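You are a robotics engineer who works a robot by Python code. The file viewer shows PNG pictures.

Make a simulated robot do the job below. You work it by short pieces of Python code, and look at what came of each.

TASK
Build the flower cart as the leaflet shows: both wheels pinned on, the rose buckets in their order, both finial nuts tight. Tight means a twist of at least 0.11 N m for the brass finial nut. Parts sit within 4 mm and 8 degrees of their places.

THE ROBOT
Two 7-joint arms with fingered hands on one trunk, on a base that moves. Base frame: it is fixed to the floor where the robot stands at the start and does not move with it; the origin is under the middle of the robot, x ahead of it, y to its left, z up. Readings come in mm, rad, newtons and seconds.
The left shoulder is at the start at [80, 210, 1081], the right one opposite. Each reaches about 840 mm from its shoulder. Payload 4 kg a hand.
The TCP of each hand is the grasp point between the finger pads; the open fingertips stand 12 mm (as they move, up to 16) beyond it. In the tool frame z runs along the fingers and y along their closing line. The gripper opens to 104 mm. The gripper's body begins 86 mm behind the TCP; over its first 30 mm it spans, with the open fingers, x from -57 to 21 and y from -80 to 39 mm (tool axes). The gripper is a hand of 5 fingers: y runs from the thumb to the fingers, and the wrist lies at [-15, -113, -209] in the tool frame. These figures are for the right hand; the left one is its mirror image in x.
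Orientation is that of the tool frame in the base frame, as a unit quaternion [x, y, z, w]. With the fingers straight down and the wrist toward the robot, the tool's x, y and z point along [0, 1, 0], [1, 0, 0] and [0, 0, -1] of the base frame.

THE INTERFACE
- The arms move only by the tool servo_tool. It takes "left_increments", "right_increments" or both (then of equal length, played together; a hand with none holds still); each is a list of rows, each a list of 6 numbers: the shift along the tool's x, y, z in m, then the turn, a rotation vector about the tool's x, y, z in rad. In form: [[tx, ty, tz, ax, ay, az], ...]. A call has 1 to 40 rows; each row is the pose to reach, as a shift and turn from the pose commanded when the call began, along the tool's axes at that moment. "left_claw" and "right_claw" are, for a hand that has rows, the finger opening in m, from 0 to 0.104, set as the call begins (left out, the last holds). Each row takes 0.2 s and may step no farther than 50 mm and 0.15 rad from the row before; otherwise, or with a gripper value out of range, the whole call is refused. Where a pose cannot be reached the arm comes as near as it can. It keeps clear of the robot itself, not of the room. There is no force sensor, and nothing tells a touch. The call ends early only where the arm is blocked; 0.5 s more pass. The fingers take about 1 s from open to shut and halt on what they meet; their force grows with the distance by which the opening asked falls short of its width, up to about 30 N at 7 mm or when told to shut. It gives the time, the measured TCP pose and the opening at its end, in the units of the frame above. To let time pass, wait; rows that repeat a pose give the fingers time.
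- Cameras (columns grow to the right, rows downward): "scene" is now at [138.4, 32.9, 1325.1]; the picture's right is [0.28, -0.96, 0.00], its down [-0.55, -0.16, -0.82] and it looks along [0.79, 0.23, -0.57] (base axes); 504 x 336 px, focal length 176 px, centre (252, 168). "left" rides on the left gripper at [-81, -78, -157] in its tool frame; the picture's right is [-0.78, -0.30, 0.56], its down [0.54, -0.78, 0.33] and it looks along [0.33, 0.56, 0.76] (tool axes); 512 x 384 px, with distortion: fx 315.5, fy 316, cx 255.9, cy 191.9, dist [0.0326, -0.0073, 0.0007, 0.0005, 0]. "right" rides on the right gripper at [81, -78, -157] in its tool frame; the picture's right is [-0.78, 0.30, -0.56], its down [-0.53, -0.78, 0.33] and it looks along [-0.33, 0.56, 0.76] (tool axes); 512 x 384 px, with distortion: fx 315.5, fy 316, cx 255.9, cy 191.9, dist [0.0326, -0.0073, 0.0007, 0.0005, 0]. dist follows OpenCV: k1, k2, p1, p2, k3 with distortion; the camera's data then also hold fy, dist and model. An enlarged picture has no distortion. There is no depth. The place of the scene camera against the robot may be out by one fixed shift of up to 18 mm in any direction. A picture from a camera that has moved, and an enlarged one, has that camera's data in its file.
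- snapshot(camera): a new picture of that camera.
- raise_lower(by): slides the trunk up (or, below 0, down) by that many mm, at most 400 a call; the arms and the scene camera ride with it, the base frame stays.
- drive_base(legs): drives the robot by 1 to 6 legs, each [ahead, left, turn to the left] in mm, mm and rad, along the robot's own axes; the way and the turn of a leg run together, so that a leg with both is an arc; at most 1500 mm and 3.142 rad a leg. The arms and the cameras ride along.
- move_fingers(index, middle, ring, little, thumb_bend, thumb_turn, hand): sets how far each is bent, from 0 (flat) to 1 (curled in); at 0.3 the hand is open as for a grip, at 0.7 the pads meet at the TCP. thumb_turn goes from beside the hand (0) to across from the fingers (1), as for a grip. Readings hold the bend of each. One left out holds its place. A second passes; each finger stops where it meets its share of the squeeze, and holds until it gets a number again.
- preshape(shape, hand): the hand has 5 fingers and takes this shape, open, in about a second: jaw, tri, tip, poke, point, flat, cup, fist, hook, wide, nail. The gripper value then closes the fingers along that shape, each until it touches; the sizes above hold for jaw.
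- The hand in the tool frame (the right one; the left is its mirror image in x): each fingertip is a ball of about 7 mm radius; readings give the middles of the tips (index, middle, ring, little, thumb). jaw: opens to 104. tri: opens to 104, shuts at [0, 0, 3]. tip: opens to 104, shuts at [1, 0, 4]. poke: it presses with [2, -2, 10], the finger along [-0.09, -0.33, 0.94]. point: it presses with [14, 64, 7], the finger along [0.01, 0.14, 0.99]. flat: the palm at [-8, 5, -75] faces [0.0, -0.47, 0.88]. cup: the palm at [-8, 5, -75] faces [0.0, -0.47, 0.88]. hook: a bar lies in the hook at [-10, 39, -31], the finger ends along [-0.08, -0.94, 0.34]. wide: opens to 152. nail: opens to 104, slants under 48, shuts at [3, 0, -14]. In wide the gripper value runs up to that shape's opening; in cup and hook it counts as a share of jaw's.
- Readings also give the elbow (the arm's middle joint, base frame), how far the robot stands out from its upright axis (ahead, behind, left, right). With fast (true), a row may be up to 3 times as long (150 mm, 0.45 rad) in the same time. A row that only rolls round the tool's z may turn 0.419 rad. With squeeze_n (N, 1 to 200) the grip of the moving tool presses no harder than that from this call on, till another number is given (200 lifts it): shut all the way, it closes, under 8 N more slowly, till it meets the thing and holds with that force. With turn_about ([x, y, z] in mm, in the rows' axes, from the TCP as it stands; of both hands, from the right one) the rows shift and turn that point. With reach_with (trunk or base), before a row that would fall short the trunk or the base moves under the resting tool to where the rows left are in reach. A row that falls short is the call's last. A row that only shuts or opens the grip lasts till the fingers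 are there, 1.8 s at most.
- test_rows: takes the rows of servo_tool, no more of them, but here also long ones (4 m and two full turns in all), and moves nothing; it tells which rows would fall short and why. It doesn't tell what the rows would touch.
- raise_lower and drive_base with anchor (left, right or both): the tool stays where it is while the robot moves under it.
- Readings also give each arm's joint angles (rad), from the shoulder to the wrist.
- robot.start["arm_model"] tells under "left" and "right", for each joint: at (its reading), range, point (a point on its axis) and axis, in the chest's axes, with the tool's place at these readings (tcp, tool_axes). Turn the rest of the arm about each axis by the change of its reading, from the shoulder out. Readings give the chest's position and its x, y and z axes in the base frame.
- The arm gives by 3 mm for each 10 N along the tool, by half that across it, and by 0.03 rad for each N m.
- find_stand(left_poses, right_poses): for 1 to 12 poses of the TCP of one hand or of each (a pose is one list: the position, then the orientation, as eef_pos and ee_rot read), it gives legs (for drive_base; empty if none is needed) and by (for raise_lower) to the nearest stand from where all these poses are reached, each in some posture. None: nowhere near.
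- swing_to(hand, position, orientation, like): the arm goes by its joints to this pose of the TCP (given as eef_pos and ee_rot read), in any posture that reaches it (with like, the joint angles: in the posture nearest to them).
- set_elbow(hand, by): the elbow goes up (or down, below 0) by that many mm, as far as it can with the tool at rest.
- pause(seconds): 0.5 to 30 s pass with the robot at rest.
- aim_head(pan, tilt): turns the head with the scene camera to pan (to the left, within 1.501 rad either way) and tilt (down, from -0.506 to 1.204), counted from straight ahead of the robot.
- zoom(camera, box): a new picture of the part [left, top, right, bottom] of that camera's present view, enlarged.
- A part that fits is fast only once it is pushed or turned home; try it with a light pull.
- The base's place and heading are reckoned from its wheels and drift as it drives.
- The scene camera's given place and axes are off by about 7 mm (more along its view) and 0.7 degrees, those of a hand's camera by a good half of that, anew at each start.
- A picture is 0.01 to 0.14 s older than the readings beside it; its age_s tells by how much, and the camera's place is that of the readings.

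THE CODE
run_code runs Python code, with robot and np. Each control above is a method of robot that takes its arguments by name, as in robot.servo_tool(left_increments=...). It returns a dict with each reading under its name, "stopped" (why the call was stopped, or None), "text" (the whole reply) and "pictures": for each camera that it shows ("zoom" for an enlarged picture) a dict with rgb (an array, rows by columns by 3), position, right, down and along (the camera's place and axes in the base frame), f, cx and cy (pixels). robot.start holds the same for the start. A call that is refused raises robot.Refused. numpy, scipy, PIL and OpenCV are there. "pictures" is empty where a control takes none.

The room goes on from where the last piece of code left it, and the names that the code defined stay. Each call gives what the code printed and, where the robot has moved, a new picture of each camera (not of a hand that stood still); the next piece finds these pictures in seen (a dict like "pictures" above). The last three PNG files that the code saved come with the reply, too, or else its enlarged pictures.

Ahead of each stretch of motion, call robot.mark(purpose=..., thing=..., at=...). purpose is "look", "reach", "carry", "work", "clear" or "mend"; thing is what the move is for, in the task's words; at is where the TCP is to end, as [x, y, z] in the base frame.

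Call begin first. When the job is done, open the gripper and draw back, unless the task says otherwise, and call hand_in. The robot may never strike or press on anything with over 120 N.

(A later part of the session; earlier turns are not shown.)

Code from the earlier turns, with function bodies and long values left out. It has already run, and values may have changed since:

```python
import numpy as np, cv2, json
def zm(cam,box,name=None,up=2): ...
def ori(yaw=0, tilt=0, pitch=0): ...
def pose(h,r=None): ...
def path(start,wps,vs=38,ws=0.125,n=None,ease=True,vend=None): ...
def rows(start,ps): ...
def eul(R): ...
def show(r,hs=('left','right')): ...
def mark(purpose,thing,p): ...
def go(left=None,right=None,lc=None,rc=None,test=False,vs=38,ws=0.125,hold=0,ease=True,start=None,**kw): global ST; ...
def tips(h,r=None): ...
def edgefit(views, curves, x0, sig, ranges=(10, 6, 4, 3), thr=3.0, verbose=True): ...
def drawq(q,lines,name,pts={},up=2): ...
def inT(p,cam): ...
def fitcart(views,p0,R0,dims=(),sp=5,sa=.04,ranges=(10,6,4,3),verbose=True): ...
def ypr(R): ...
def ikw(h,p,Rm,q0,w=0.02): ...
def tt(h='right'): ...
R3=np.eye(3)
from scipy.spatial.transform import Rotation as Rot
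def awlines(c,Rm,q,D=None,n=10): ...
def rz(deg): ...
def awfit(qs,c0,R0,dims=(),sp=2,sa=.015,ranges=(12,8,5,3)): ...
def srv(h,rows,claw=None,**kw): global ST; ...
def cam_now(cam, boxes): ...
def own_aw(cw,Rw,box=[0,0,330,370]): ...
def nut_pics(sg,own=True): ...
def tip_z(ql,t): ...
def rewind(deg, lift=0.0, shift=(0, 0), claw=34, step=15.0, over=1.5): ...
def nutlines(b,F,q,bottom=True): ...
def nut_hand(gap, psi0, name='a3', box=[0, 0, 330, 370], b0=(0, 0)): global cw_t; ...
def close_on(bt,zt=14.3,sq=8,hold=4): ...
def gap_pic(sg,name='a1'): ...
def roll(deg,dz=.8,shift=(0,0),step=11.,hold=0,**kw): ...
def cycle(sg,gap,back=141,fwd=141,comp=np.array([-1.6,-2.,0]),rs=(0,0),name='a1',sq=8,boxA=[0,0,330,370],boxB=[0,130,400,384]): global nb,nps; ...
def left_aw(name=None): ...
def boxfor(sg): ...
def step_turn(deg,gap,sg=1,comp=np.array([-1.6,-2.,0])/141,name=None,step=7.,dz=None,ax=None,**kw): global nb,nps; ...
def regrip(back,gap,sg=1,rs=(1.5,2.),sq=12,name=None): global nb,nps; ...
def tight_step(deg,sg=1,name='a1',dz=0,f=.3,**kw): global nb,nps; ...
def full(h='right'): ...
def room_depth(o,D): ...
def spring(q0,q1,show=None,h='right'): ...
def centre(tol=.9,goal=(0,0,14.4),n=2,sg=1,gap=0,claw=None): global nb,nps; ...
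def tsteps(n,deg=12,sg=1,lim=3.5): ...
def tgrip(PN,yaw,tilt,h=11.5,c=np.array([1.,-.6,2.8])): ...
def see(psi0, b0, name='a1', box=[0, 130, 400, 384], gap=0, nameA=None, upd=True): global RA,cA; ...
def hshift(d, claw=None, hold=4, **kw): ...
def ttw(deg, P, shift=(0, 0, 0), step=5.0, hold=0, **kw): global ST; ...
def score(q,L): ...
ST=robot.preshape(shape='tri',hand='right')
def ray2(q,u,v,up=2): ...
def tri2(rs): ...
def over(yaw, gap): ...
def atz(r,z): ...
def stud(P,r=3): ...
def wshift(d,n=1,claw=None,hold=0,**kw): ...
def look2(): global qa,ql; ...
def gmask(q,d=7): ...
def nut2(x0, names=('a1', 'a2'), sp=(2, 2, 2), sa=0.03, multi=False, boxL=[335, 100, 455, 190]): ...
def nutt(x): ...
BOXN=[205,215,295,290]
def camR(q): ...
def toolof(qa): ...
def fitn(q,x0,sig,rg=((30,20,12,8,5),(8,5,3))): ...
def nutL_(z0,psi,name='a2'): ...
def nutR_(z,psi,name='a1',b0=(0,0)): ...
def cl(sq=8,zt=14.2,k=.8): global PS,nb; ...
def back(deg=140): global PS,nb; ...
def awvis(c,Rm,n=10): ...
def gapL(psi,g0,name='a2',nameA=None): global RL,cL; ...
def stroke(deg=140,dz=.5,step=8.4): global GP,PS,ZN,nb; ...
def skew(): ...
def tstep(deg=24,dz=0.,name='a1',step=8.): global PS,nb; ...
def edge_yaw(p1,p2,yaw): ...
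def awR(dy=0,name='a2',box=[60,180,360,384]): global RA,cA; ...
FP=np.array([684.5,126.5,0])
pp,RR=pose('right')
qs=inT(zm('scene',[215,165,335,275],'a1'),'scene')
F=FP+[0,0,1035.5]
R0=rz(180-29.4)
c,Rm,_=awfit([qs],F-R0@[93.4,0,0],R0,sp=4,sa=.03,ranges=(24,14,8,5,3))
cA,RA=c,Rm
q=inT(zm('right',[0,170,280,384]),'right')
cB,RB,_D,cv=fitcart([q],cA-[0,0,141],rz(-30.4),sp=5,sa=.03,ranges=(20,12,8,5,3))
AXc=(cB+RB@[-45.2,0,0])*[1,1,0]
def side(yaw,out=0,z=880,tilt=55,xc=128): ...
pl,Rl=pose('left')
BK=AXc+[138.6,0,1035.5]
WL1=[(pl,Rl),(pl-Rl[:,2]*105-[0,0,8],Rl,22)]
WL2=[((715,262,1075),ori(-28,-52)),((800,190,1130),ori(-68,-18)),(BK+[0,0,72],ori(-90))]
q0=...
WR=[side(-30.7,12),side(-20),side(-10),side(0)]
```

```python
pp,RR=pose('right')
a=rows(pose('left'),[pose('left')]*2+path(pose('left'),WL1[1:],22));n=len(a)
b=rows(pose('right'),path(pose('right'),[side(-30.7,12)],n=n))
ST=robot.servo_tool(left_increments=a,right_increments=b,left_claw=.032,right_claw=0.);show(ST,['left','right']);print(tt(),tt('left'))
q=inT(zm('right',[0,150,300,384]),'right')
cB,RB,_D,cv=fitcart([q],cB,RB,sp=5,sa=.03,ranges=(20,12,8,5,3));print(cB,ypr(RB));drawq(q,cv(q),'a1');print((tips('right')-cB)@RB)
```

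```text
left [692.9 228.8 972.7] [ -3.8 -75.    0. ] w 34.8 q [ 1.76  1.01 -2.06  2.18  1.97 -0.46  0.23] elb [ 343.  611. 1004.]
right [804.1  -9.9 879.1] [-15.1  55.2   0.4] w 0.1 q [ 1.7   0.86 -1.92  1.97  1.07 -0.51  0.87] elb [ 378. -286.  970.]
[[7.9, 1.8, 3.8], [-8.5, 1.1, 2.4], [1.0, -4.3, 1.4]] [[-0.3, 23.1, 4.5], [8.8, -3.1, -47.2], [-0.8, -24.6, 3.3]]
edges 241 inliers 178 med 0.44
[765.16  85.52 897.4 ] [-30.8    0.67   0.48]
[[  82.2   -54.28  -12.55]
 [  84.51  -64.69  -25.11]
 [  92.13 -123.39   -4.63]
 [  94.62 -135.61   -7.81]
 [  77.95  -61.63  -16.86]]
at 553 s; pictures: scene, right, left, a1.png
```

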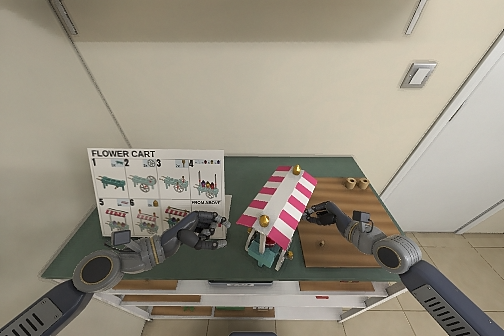

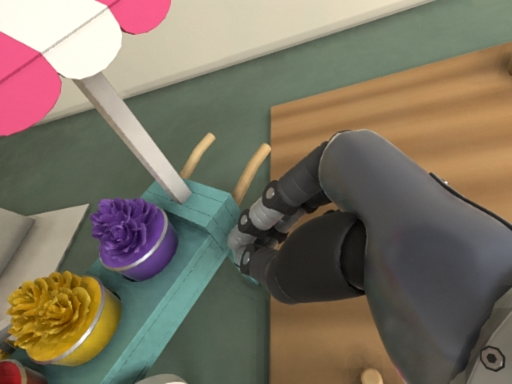

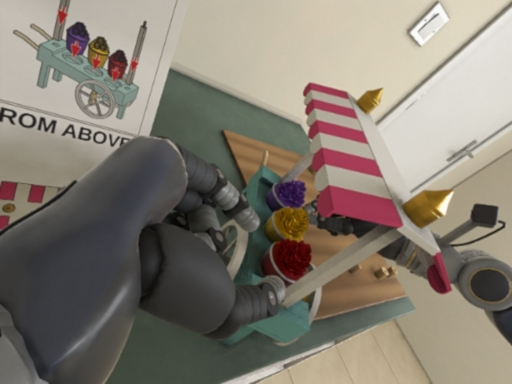

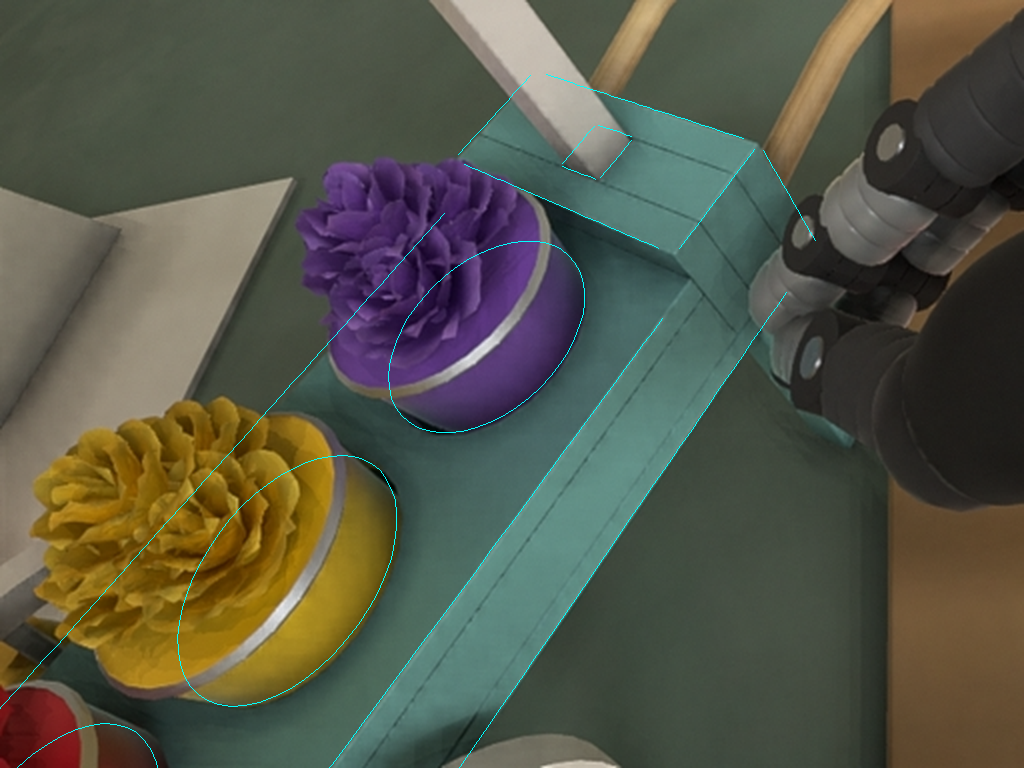

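```python
WR=[(*side(y,0,876,xc=136),9) for y in (-30.7,-23,-15,-8,-1)]
WL=[((715,262,1075),ori(-28,-52)),((800,195,1130),ori(-68,-18))]
t=go(left=WL,right=WR,test=True)
if 'every row' in t['text']:
    go(left=WL,right=WR)
    q=inT(zm('right',[0,150,300,384]),'right');R0=rz(-1);cB,RB,_D,cv=fitcart([q],AXc+R0@[45.2,0,895],R0,sp=5,sa=.04,ranges=(30,20,12,8,5,3));print(cB,ypr(RB));drawq(q,cv(q),'a1');print((tips('right')-cB)@RB)
```

```text
14 rows: every row is in reach
left fingertips at the last pose, as now bent (base frame): [[674.0, 477.0, 1127.0], [673.0, 512.0, 1173.0], [683.0, 528.0, 1177.0], [692.0, 538.0, 1179.0], [641.0, 510.0, 1128.0]]
right fingertips at the last pose, as now bent (base frame): [[770.0, 399.0, 881.0], [773.0, 390.0, 869.0], [789.0, 332.0, 890.0], [793.0, 320.0, 885.0], [767.0, 392.0, 877.0]]
14 rows
left [ 800.8  195.3 1130.1] [-68.3 -18.1   0. ] w 34.8 q [ 0.59  1.8  -1.23  1.34  2.21 -1.42 -0.23] elb [ 647.  544. 1219.]
right [864.3  55.7 877.4] [-1.2 55.1 -0.4] w 0.1 q [ 1.2   0.94 -1.68  1.68  1.44 -0.52  0.6 ] elb [ 496. -293.  980.]
  err [0.8 0.3 0.1] [-0.03  0.05 -0.27]
  err [ 3.3 -0.8  1.4] [ 0.06  0.25 -0.36]
edges 115 inliers 63 med 0.93
[772.49  93.75 916.34] [ 0.89  4.36 -5.28]
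[[  95.61  -29.18  -30.28]
 [  95.53  -37.03  -43.55]
 [  86.53 -104.83  -25.18]
 [  84.36 -115.87  -33.16]
 [  89.65  -34.45  -35.51]]
at 557 s; pictures: scene, right, left, a1.png
```

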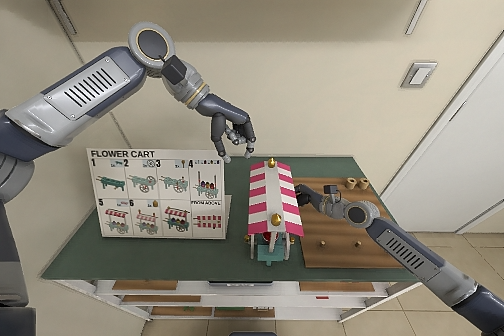

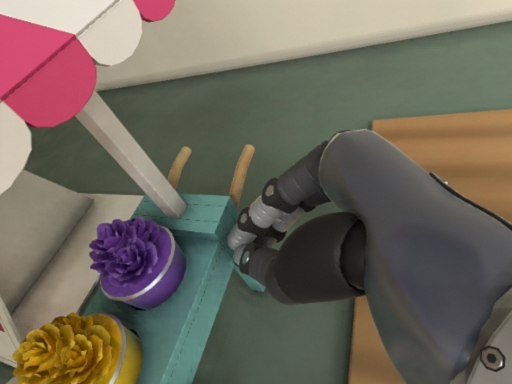

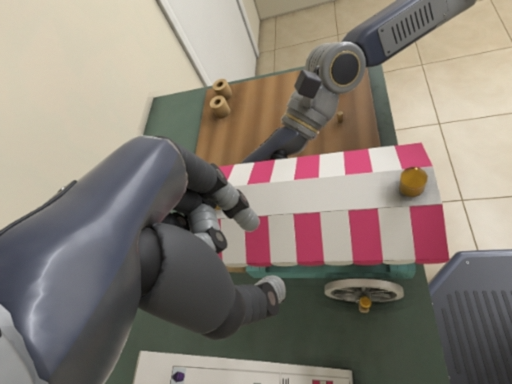

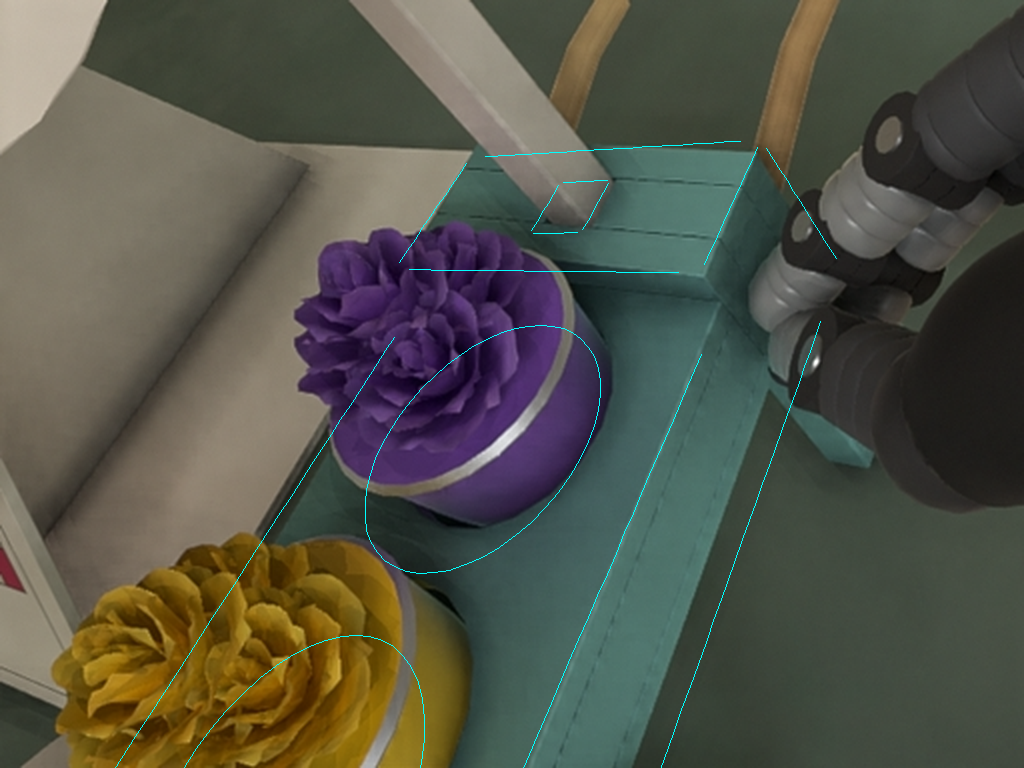

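```python
qs=inT(zm('scene',[226,150,326,250]),'scene');qb=inT(zm('left',[200,110,460,305]),'left')
def awsearch(q,c0,y0,dys=(0,),dxs=((0,0),)):
    best=None
    for dy in dys:
        for d in dxs:
            f=lambda x,q:awlines(x[:3],Rot.from_rotvec(x[3:]).as_matrix()@rz(180+y0+dy),q)
            x=edgefit([q],f,np.r_[c0+np.r_[d,0],0,0,0],[3,3,1.5,.008,.008,.02],(24,14,8,5,3),verbose=False);sc=score(q,f(x,q))
            if best is None or sc>best[0]:best=(sc,x[:3],Rot.from_rotvec(x[3:]).as_matrix()@rz(180+y0+dy))
    sc,c,Rm=best;print('awning',c,np.degrees(Rot.from_matrix(Rm@rz(180).T).as_rotvec()).round(2),'score',round(sc),'front',c+Rm@[93.4,0,0],'back',c+Rm@[-93.4,0,0]);return c,Rm
cA,RA=awsearch(qs,np.array([773,105,1035.5]),0,(-3,0,3),((0,0),(5,0),(-5,0)));drawq(qs,awlines(cA,RA,qs),'a1')
c,Rm=awsearch(qb,cA,np.degrees(np.arctan2(-RA[1,0],-RA[0,0])));drawq(qb,awlines(c,Rm,qb),'a2')
```

```text
awning [ 784.68  107.41 1033.58] [ 0.33 -0.25 -0.27] score 110 front [ 691.28  107.85 1033.17] back [ 878.07  106.96 1034.  ]
awning [ 784.15  105.97 1034.95] [ 0.31  0.01 -0.24] score 101 front [ 690.75  106.36 1034.97] back [ 877.55  105.58 1034.93]
at 557 s; pictures: a1.png, a2.png
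```

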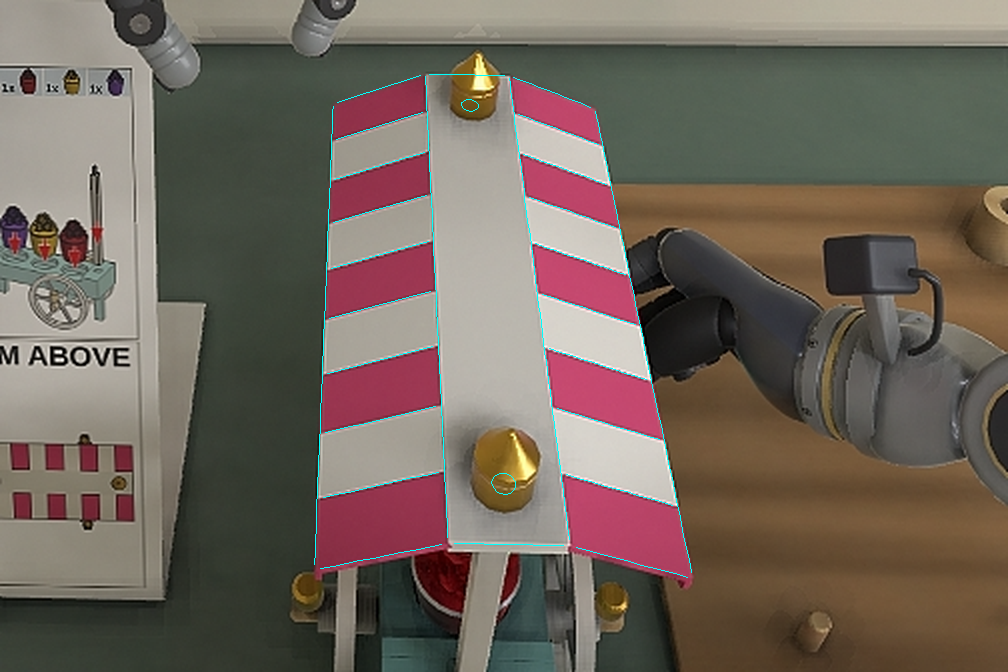

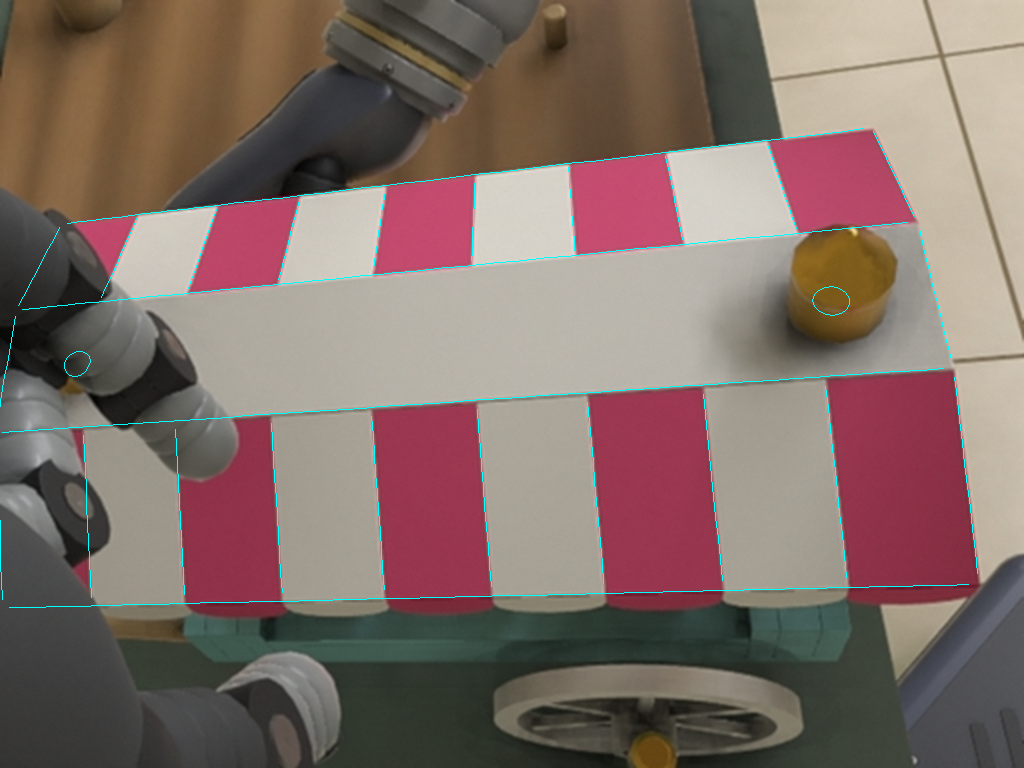

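```python
BK=np.array([877.5,104.8,1035.3]);FN=np.array([690.3,106.4,1035.5]);pp,RR=pose('right')
mark('reach','front brass finial nut',FN+[0,0,13])
gF=tgrip(FN,72,43,11.5)
WL=[(BK+[-12,12,72],ori(-88,-2)),(BK+[0,0,48],ori(-90),14)]
WR=[(pp+[0,-35,10],RR,20),((835,-25,985),ori(15,50)),(gF[0]-gF[1][:,2]*70+[0,-15,10],gF[1])]
t=go(left=WL,right=WR,test=True)
if 'every row' in t['text']:
    go(left=WL,right=WR)
    ST=robot.preshape(shape='tip',hand='right');print(tt(),tt('left'))
```

```text
15 rows: every row is in reach
left fingertips at the last pose, as now bent (base frame): [[774.0, 420.0, 1080.0], [772.0, 447.0, 1131.0], [785.0, 457.0, 1141.0], [796.0, 463.0, 1147.0], [756.0, 463.0, 1081.0]]
right fingertips at the last pose, as now bent (base frame): [[638.0, 361.0, 1111.0], [650.0, 361.0, 1102.0], [710.0, 361.0, 1139.0], [723.0, 361.0, 1136.0], [645.0, 356.0, 1108.0]]
15 rows
left [ 877.7  104.4 1084.7] [-90.    0.2  -0.1] w 34.8 q [ 0.18  1.74 -1.32  0.98  2.01 -1.39 -0.74] elb [ 703.  439. 1208.]
right [ 735.7   77.  1109.7] [72.4 42.9  0.1] w 0.1 q [ 0.7   1.51 -1.14  1.4   2.33 -1.62 -0.11] elb [ 642. -263. 1132.]
  err [ 0.2 -0.4  1.4] [ 0.07 -0.25  0.03]
  err [-2.7  0.6  0.1] [ 0.02 -0.16  0.37]
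[[1.3, 54.2, 4.1], [-8.7, -5.2, -44.6], [-0.1, -57.0, 1.3]] [[-0.3, 23.1, 4.5], [8.8, -3.1, -47.2], [-0.8, -24.6, 3.3]]
at 561 s; pictures: scene, right, left
```

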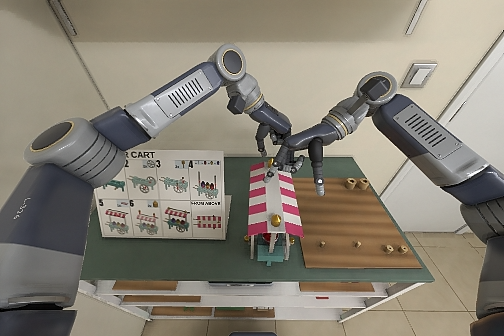

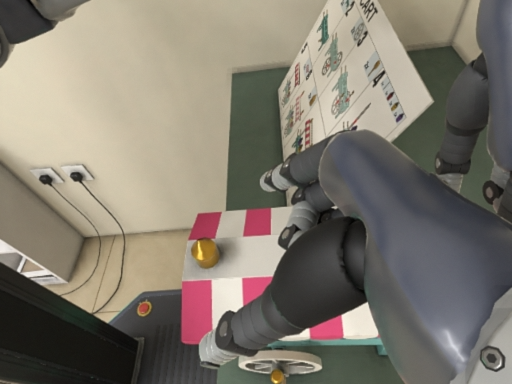

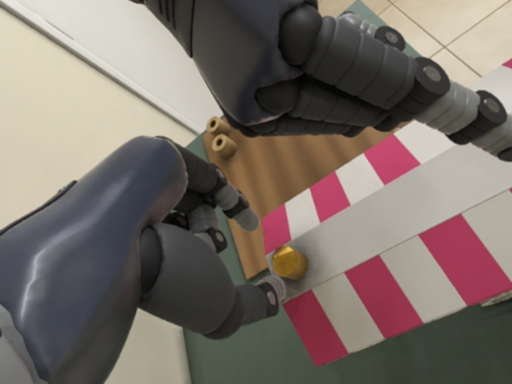

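```python
def nut_on(h,box,boxA,b0,psi0,name='a1',dps=(0,10,-10),nameA=None):
    # awning plane and the nut on it from one hand camera
    global cA,RA
    q=inT(zm(h,boxA),h);c,Rm,_=awfit([q],cA,RA,sp=3,sa=.012,ranges=(24,14,8,5,3));up=Rm[:,2];cA,RA=c,Rm
    if nameA:drawq(q,awlines(c,Rm,q),nameA)
    qa=inT(zm(h,box),h);b=b0-up*((b0-c)@up);best=None
    for d in dps:
        x,L=fitn(qa,np.r_[b,up[:2],np.radians(psi0+d)],[2,2,.06,.004,.004,.1]);sc=score(qa,L)
        if best is None or sc>best[0]:best=(sc,x,L)
    sc,x,L=best;ps=psi0+(np.degrees(x[5])-psi0+15)%30-15;ay=np.degrees(np.arctan2(-Rm[1,0],-Rm[0,0]))
    if name:drawq(qa,L,name)
    pp,RR=pose(h);T=(tips(h)[[0,4]]-x[:3])@rz(eul(RR)[0])
    print(h,'nut',x[:3],'turn',round(ps,1),'vs awning',round(ps-ay,1),'| awning',c,'yaw',round(ay,2),'lean',(up[:2]*57.3).round(1),'score',round(sc))
    print('   tips from nut (ahead,left,up)',T.round(1).tolist(),'hand',eul(RR).round(1));return x[:3],ps
BK,PSK=nut_on('left',[250,233,330,293],[230,140,512,370],BK,12.8-.3,'a1')
FN,PS=nut_on('right',[165,223,245,283],[150,180,380,360],FN,-961.3,'a2')
```

```text
edges 259 inliers 235 med 0.26
left nut [ 877.93  105.37 1032.95] turn 13.0 vs awning 13.3 | awning [ 784.02  107.72 1035.07] yaw -0.36 lean [ 0.2 -0.4] score 97
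   tips from nut (ahead,left,up) [[23.9, -0.8, 45.8], [-23.8, -1.3, 47.1]] hand [-90.    0.2  -0.1]
edges 179 inliers 144 med 0.2
right nut [ 689.66  109.5  1034.41] turn -961.6 vs awning -961.4 | awning [ 783.45  108.53 1034.29] yaw -0.17 lean [ 0.1 -0.4] score 106
   tips from nut (ahead,left,up) [[36.8, -50.5, 73.1], [-74.4, -53.1, 73.9]] hand [72.5 42.8  0.2]
at 569 s; pictures: a1.png, a2.png
```

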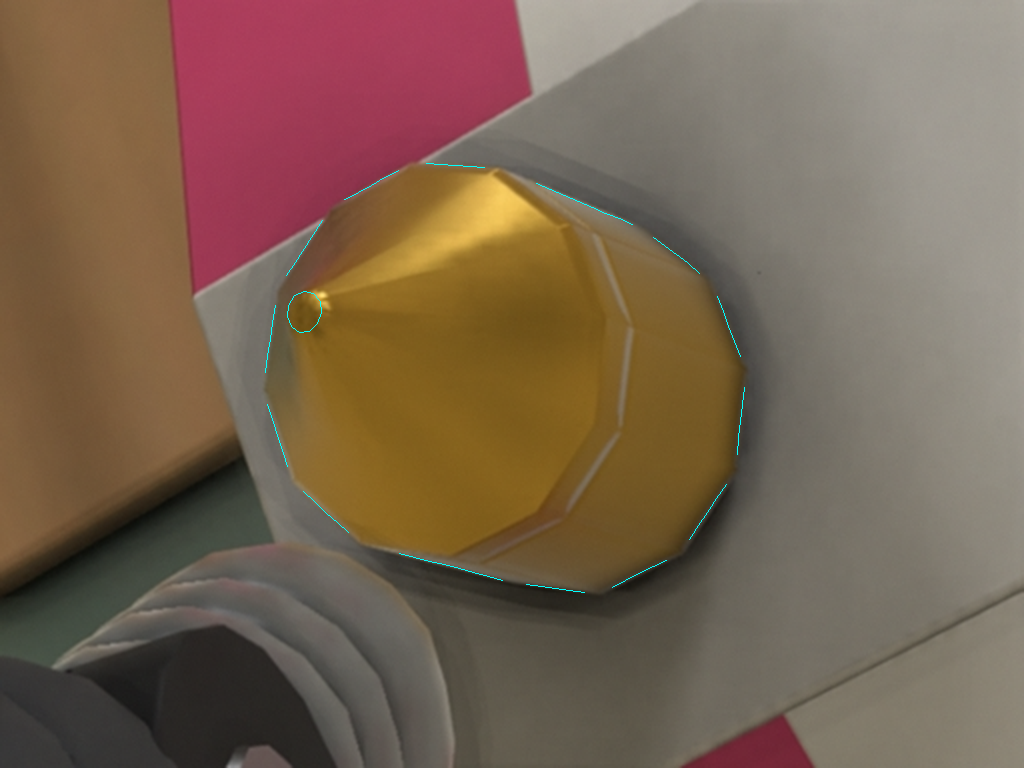

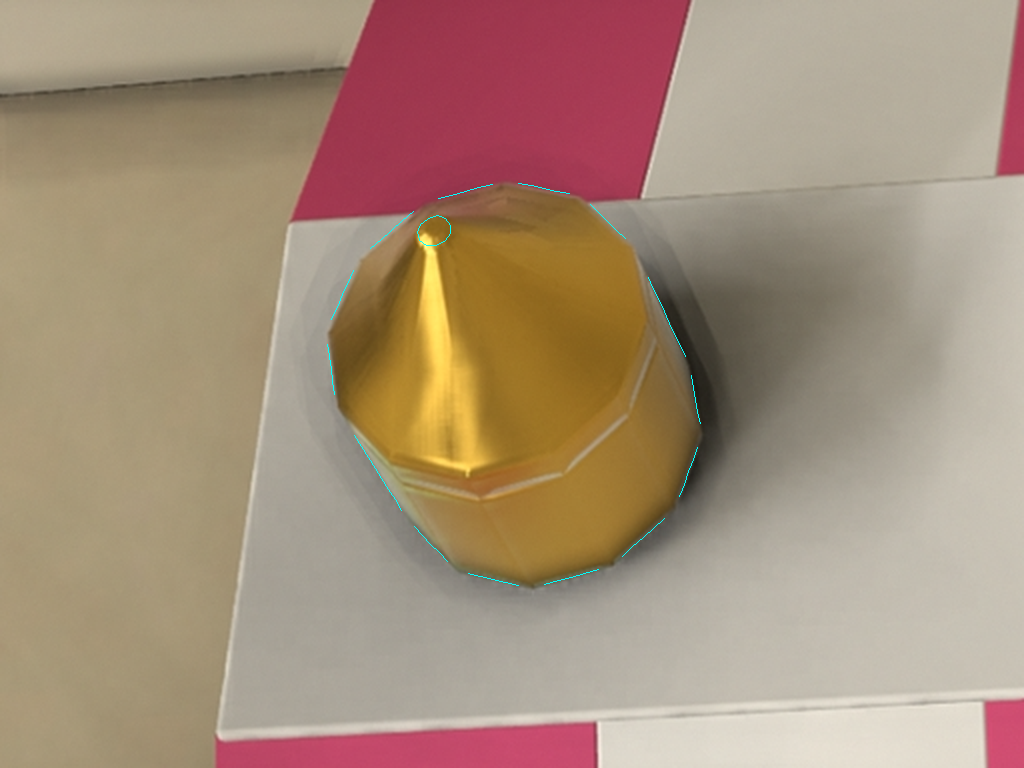

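```python
BK=np.array([877.4,106.,1035.2]);FN=np.array([689.7,109.2,1035.2])
gF=tgrip(FN,72,43,11.5,c=np.array([1.,-.6,3.5]));gK=(BK+[1.0,-1.2,14],ori(-90))
WL=[(*gK,9)];WR=[(gF[0]-gF[1][:,2]*28,gF[1],16),(*gF,10)]
t=go(left=WL,right=WR+[tgrip(FN,40,43),tgrip(FN,8,43)],test=True)
if 'every row' in t['text']:
    go(left=WL,right=WR,rc=34)
    BK,PSK=nut_on('left',[217,215,307,290],[230,140,512,370],BK,PSK,'a1')
    FN,PS=nut_on('right',[205,210,295,285],[150,170,400,384],FN,PS,'a2')
```

```text
19 rows: every row is in reach
left fingertips at the last pose, as now bent (base frame): [[775.0, 420.0, 1046.0], [773.0, 448.0, 1097.0], [786.0, 458.0, 1106.0], [797.0, 464.0, 1112.0], [757.0, 464.0, 1047.0]]
right fingertips at the last pose, as now bent (base frame): [[638.0, 401.0, 1045.0], [611.0, 336.0, 1076.0], [617.0, 318.0, 1071.0], [622.0, 307.0, 1068.0], [542.0, 340.0, 1046.0]]
8 rows
left [ 877.8  104.7 1049.5] [-89.8  -0.3  -0.1] w 34.8 q [ 0.2   1.68 -1.35  1.01  1.99 -1.34 -0.75] elb [ 705.  443. 1189.]
right [ 695.3  109.3 1048.6] [71.9 43.   0. ] w 34.6 q [ 0.75  1.37 -1.25  1.64  2.23 -1.44 -0.06] elb [ 627. -269. 1092.]
  err [-0.6 -0.1  0.3] [0.07 0.34 0.17]
  err [2.5 0.5 0. ] [ 0.   -0.04 -0.1 ]
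edges 218 inliers 202 med 0.25
left nut [ 877.77  105.54 1035.71] turn 13.2 vs awning 13.4 | awning [ 784.63  107.37 1036.82] yaw -0.21 lean [ 0.7 -0. ] score 108
   tips from nut (ahead,left,up) [[24.0, -0.3, 9.3], [-23.7, -0.8, 10.5]] hand [-89.8  -0.3  -0.1]
edges 132 inliers 106 med 0.4
right nut [ 689.82  109.41 1035.7 ] turn -962.4 vs awning -962.1 | awning [ 783.55  107.37 1035.19] yaw -0.25 lean [ 0.3 -0.9] score 104
   tips from nut (ahead,left,up) [[25.8, -3.0, 9.7], [-23.6, -3.3, 10.5]] hand [71.9 43.   0. ]
at 573 s; pictures: scene, right, left, a1.png, a2.png
```

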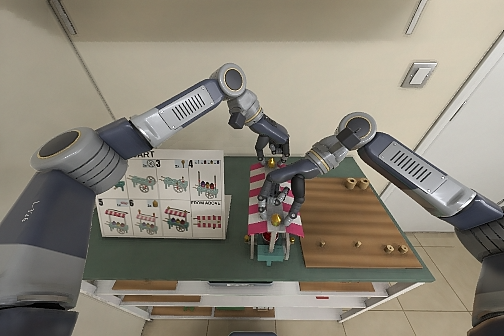

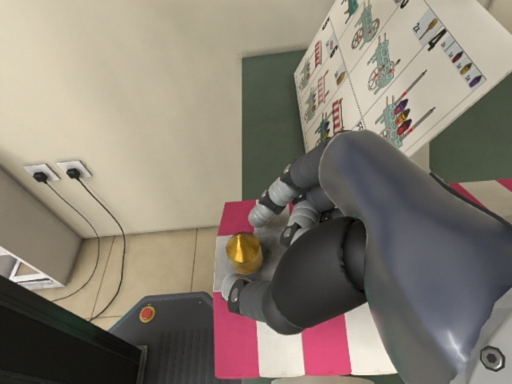

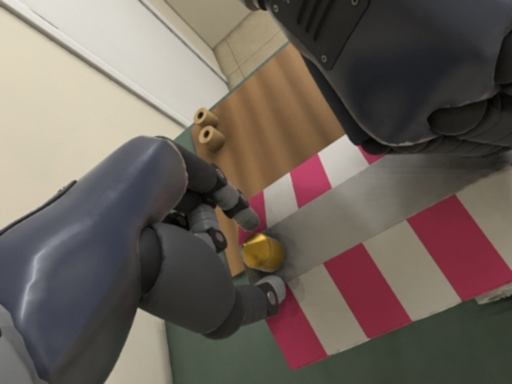

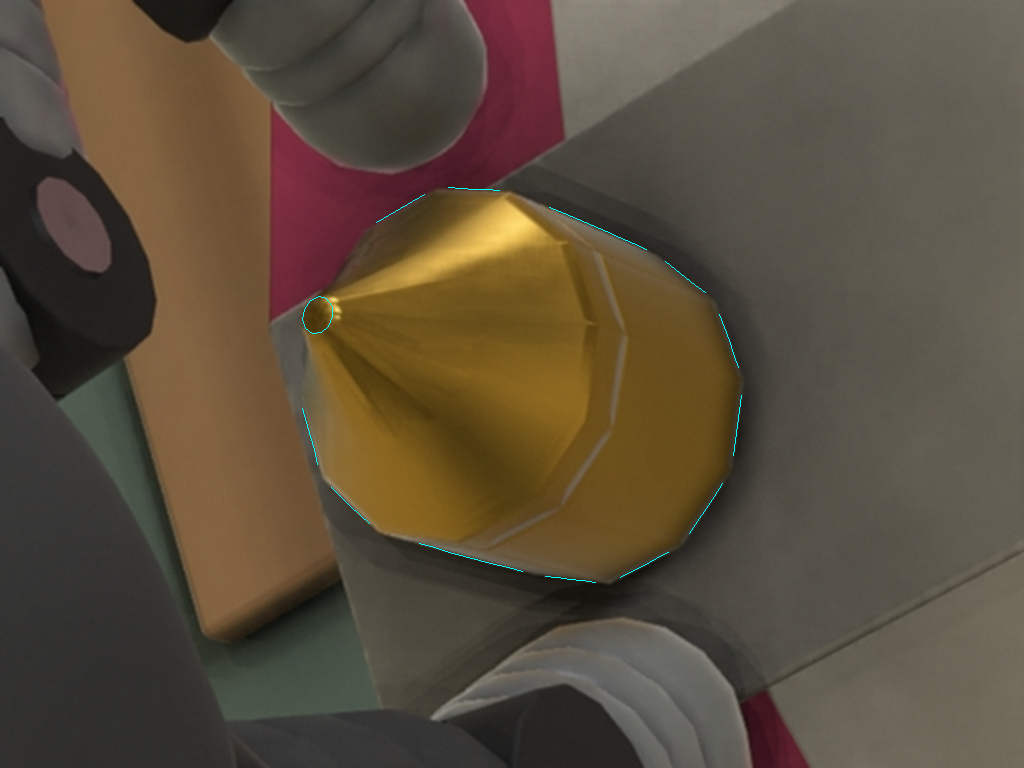

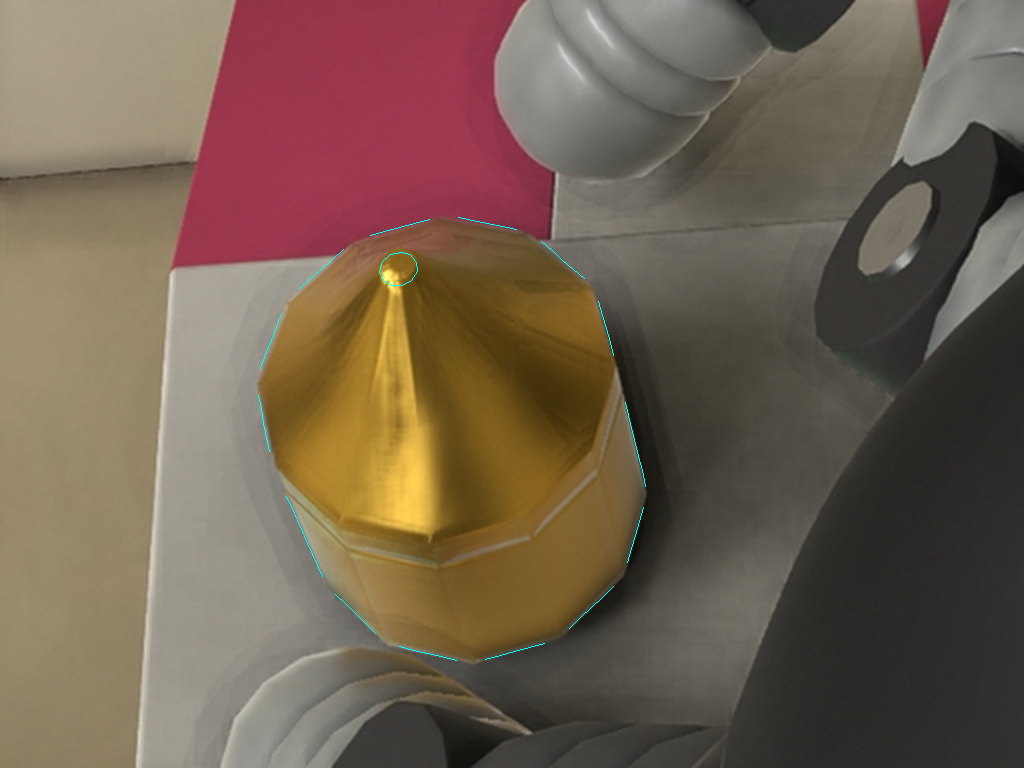

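```python
mark('work','front brass finial nut',pose('right')[0])
srv('left',[[.9,0,0,0,0,0]]*4,claw=0,squeeze_n=12);print(tt('left'))
def lookF(dpsi=0,name='a2'):
    global FN,PS,TF
    FN,PS=nut_on('right',BOXN,[130,150,400,384],FN,PS+dpsi,name)
    qa=inT(zm('right',BOXN),'right');pt,Rt=toolof(qa);T=(pt+np.array(ST['right_fingertips'])[[0,4]]@Rt.T-FN)@rz(eul(Rt)[0]);TF=T.mean(0);print('   by camera',T.round(1).tolist(),'tips',tt()[::2],'w',ST['right_grip_width'])
def lookK(dpsi=0,name='a1'):
    global BK,PSK
    BK,PSK=nut_on('left',[217,215,307,290],[230,140,512,370],BK,PSK+dpsi,name)
lookK();lookF()
```

```text
left [ 877.8  105.1 1049.9] [-89.8  -0.3  -0.1] w 15.4 stopped None
[[-1.0, 13.0, 3.7], [9.1, -3.4, -57.5], [0.3, -16.4, 3.0]]
edges 217 inliers 195 med 0.27
left nut [ 876.52  106.34 1036.4 ] turn 14.0 vs awning 14.1 | awning [ 783.29  107.98 1037.56] yaw -0.12 lean [ 0.7 -0.5] score 90
   tips from nut (ahead,left,up) [[14.2, 0.2, 9.8], [-15.2, 1.5, 10.5]] hand [-89.8  -0.3  -0.1]
edges 133 inliers 103 med 0.37
right nut [ 688.41  108.49 1034.52] turn -961.0 vs awning -961.0 | awning [ 782.38  106.8  1034.6 ] yaw 0.04 lean [ 0.7 -0.8] score 108
   tips from nut (ahead,left,up) [[27.1, -3.8, 10.9], [-22.3, -4.2, 11.7]] hand [72.  43.  -0.1]
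   by camera [[28.3, -1.7, 10.4], [-21.1, -2.0, 11.1]] tips [[-0.5, 24.2, 3.9], [-0.2, -25.2, 3.1]] w 34.6
at 575 s; pictures: scene, left, a1.png, a2.png
```

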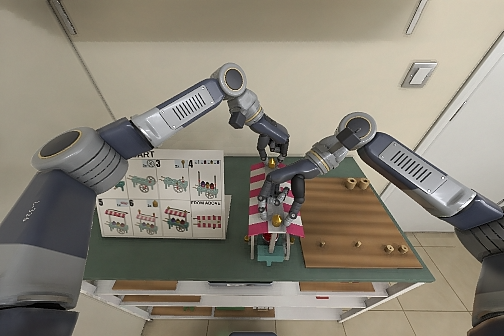

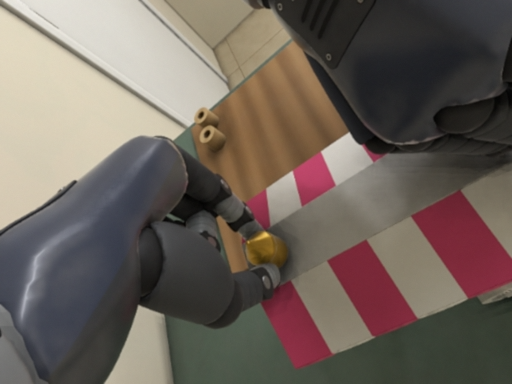

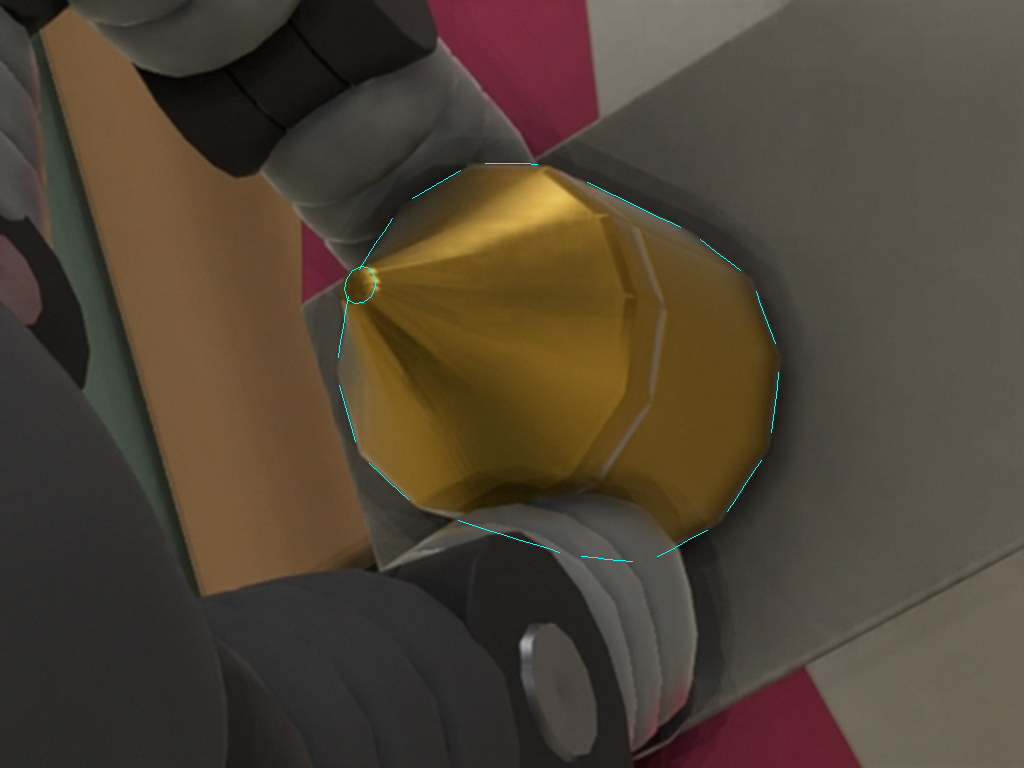

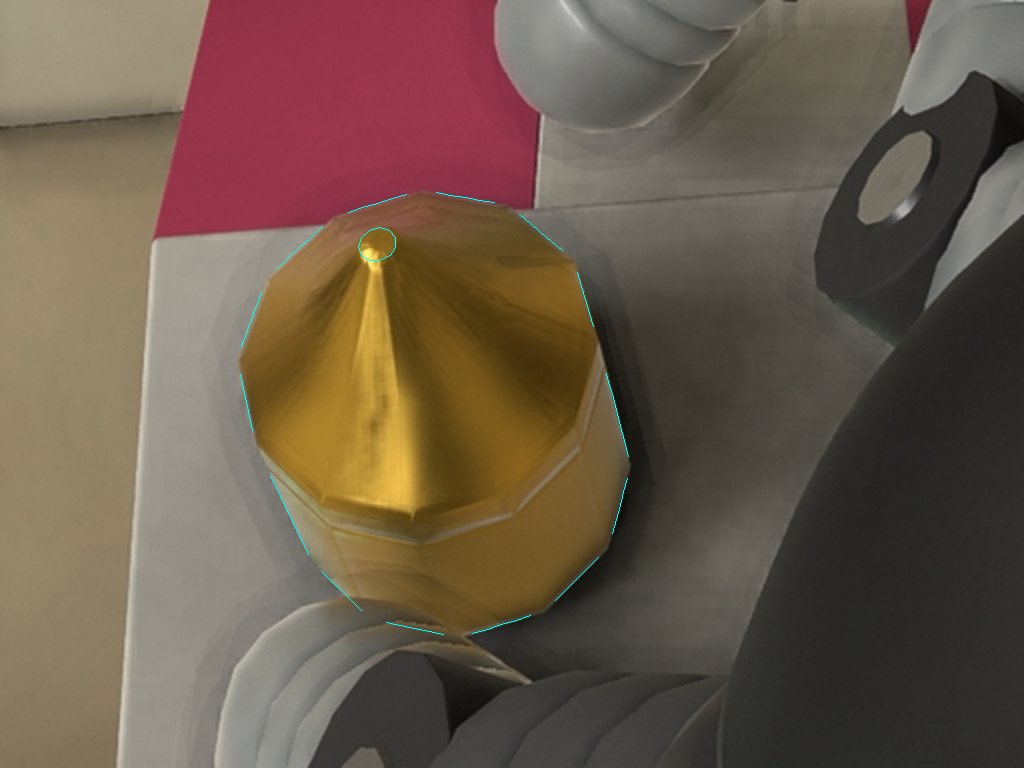

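```python
hshift([-3.,3.,0.],hold=0)
srv('right',[[0]*6]*4,claw=0,squeeze_n=24)
lookF();lookK()
```

```text
right [ 690.5  107.3 1048.7] [72.1 42.9  0.2] w 34.6 stopped None
right [ 689.5  107.3 1049.3] [71.9 43.  -0.1] w 18.3 stopped None
edges 133 inliers 99 med 0.46
right nut [ 688.16  110.44 1034.48] turn -961.9 vs awning -961.0 | awning [ 782.27  106.84 1035.71] yaw -0.88 lean [ 0.4 -1. ] score 100
   tips from nut (ahead,left,up) [[13.3, 1.0, 13.1], [-20.3, 0.3, 13.4]] hand [71.9 43.  -0.1]
   by camera [[14.9, 0.7, 11.9], [-18.7, 0.0, 12.2]] tips [[1.2, 15.9, 3.5], [0.9, -17.7, 2.8]] w 18.3
edges 217 inliers 197 med 0.26
left nut [ 876.02  105.87 1036.39] turn 13.0 vs awning 13.8 | awning [ 782.81  108.61 1037.41] yaw -0.8 lean [ 0.6 -0.1] score 90
   tips from nut (ahead,left,up) [[12.6, 0.6, 9.7], [-13.8, 1.4, 11.1]] hand [-90.   -0.3  -0.1]
at 578 s; pictures: scene, right, a2.png, a1.png
```

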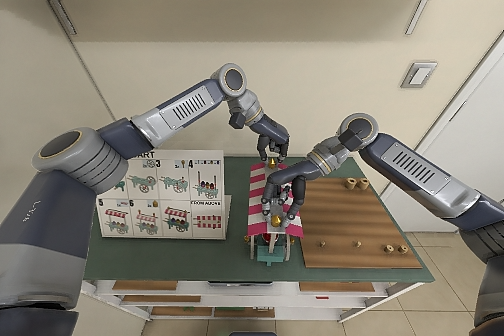

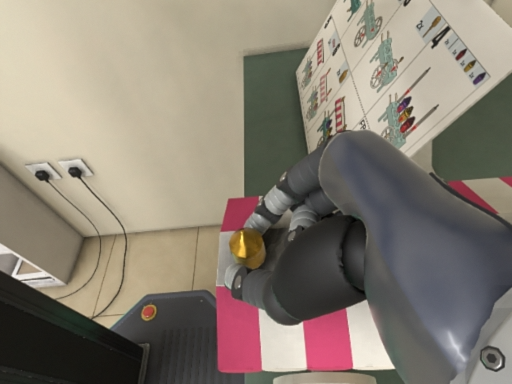

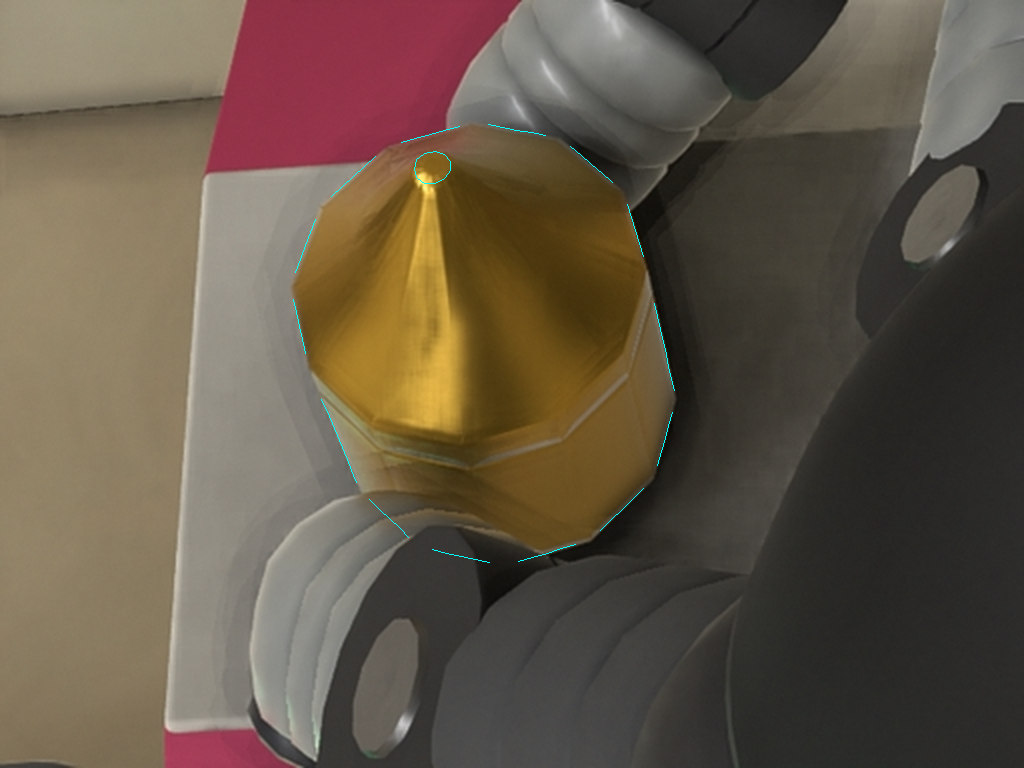

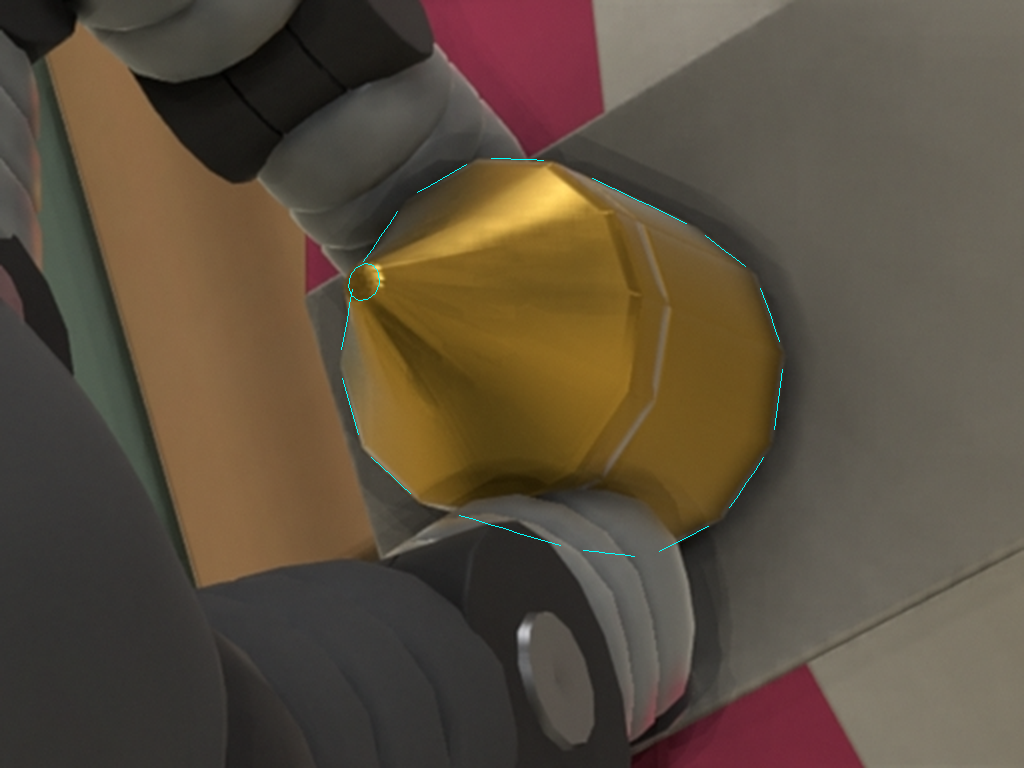

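```python
FL=[]
def fstep(deg=12,name='a2',dz=0,**kw):
    pp,RR=pose('right');ax=tips('right')[[0,4]].mean(0)-rz(eul(RR)[0])@(TF*[.5,1,0])
    a0=PS-np.degrees(np.arctan2(-RA[1,0],-RA[0,0]))
    ttw(deg,ax,shift=(0,0,dz),step=4,**kw);lookF(-deg/2,name);ay=np.degrees(np.arctan2(-RA[1,0],-RA[0,0]));adv=a0-(PS-ay)
    FL.append((deg,round(adv,1),round(PS-ay,1),round(ay,1),TF.round(1).tolist()));print('ADV',round(adv,1),'of',deg);return adv,ay
lookF(name=None)
for k in range(2):
    adv,ay=fstep(12,'a%d'%(k+1),dz=-.4)
    if abs(TF[1])>3 or ay<-5:break
```

```text
edges 135 inliers 102 med 0.43
right nut [ 688.17  110.37 1034.66] turn -961.7 vs awning -960.8 | awning [ 782.29  106.88 1035.72] yaw -0.88 lean [ 0.5 -0.8] score 100
   tips from nut (ahead,left,up) [[13.4, 1.1, 12.9], [-20.2, 0.3, 13.2]] hand [71.9 43.  -0.1]
   by camera [[14.9, 0.7, 11.7], [-18.7, 0.1, 12.0]] tips [[1.2, 15.9, 3.5], [0.9, -17.7, 2.8]] w 18.3
w 16.8 [[3.5, 16.4, 3.7], [-7.4, -3.3, -57.5], [-0.6, -16.6, 3.3]] None
edges 131 inliers 71 med 0.85
right nut [ 685.59  109.5  1039.08] turn -960.9 vs awning -959.0 | awning [ 778.45  106.12 1045.17] yaw -1.9 lean [-3.9 -0.8] score 82
   tips from nut (ahead,left,up) [[16.0, -0.2, 7.9], [-17.0, -3.8, 5.8]] hand [59.5 43.1 -0.8]
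   by camera [[15.9, -0.2, 9.3], [-17.1, -3.6, 6.9]] tips [[3.5, 16.4, 3.7], [-0.6, -16.6, 3.3]] w 16.8
ADV -1.9 of 12
w 6.8 [[1.5, 7.2, 2.4], [-8.7, -4.3, -51.8], [-0.6, -4.3, 0.4]] None
edges 125 inliers 83 med 0.49
right nut [ 681.76  111.46 1039.73] turn -968.9 vs awning -962.4 | awning [ 778.19  101.03 1040.24] yaw -6.5 lean [-0.4 -0.6] score 34
   tips from nut (ahead,left,up) [[7.4, -7.4, 7.4], [-4.1, -10.3, 7.5]] hand [47.8 43.2  0. ]
   by camera [[8.5, -6.9, 9.0], [-3.0, -9.7, 9.0]] tips [[1.5, 7.2, 2.4], [-0.6, -4.3, 0.4]] w 6.8
ADV 3.4 of 12
at 583 s; pictures: scene, right, left, a1.png, a2.png
```

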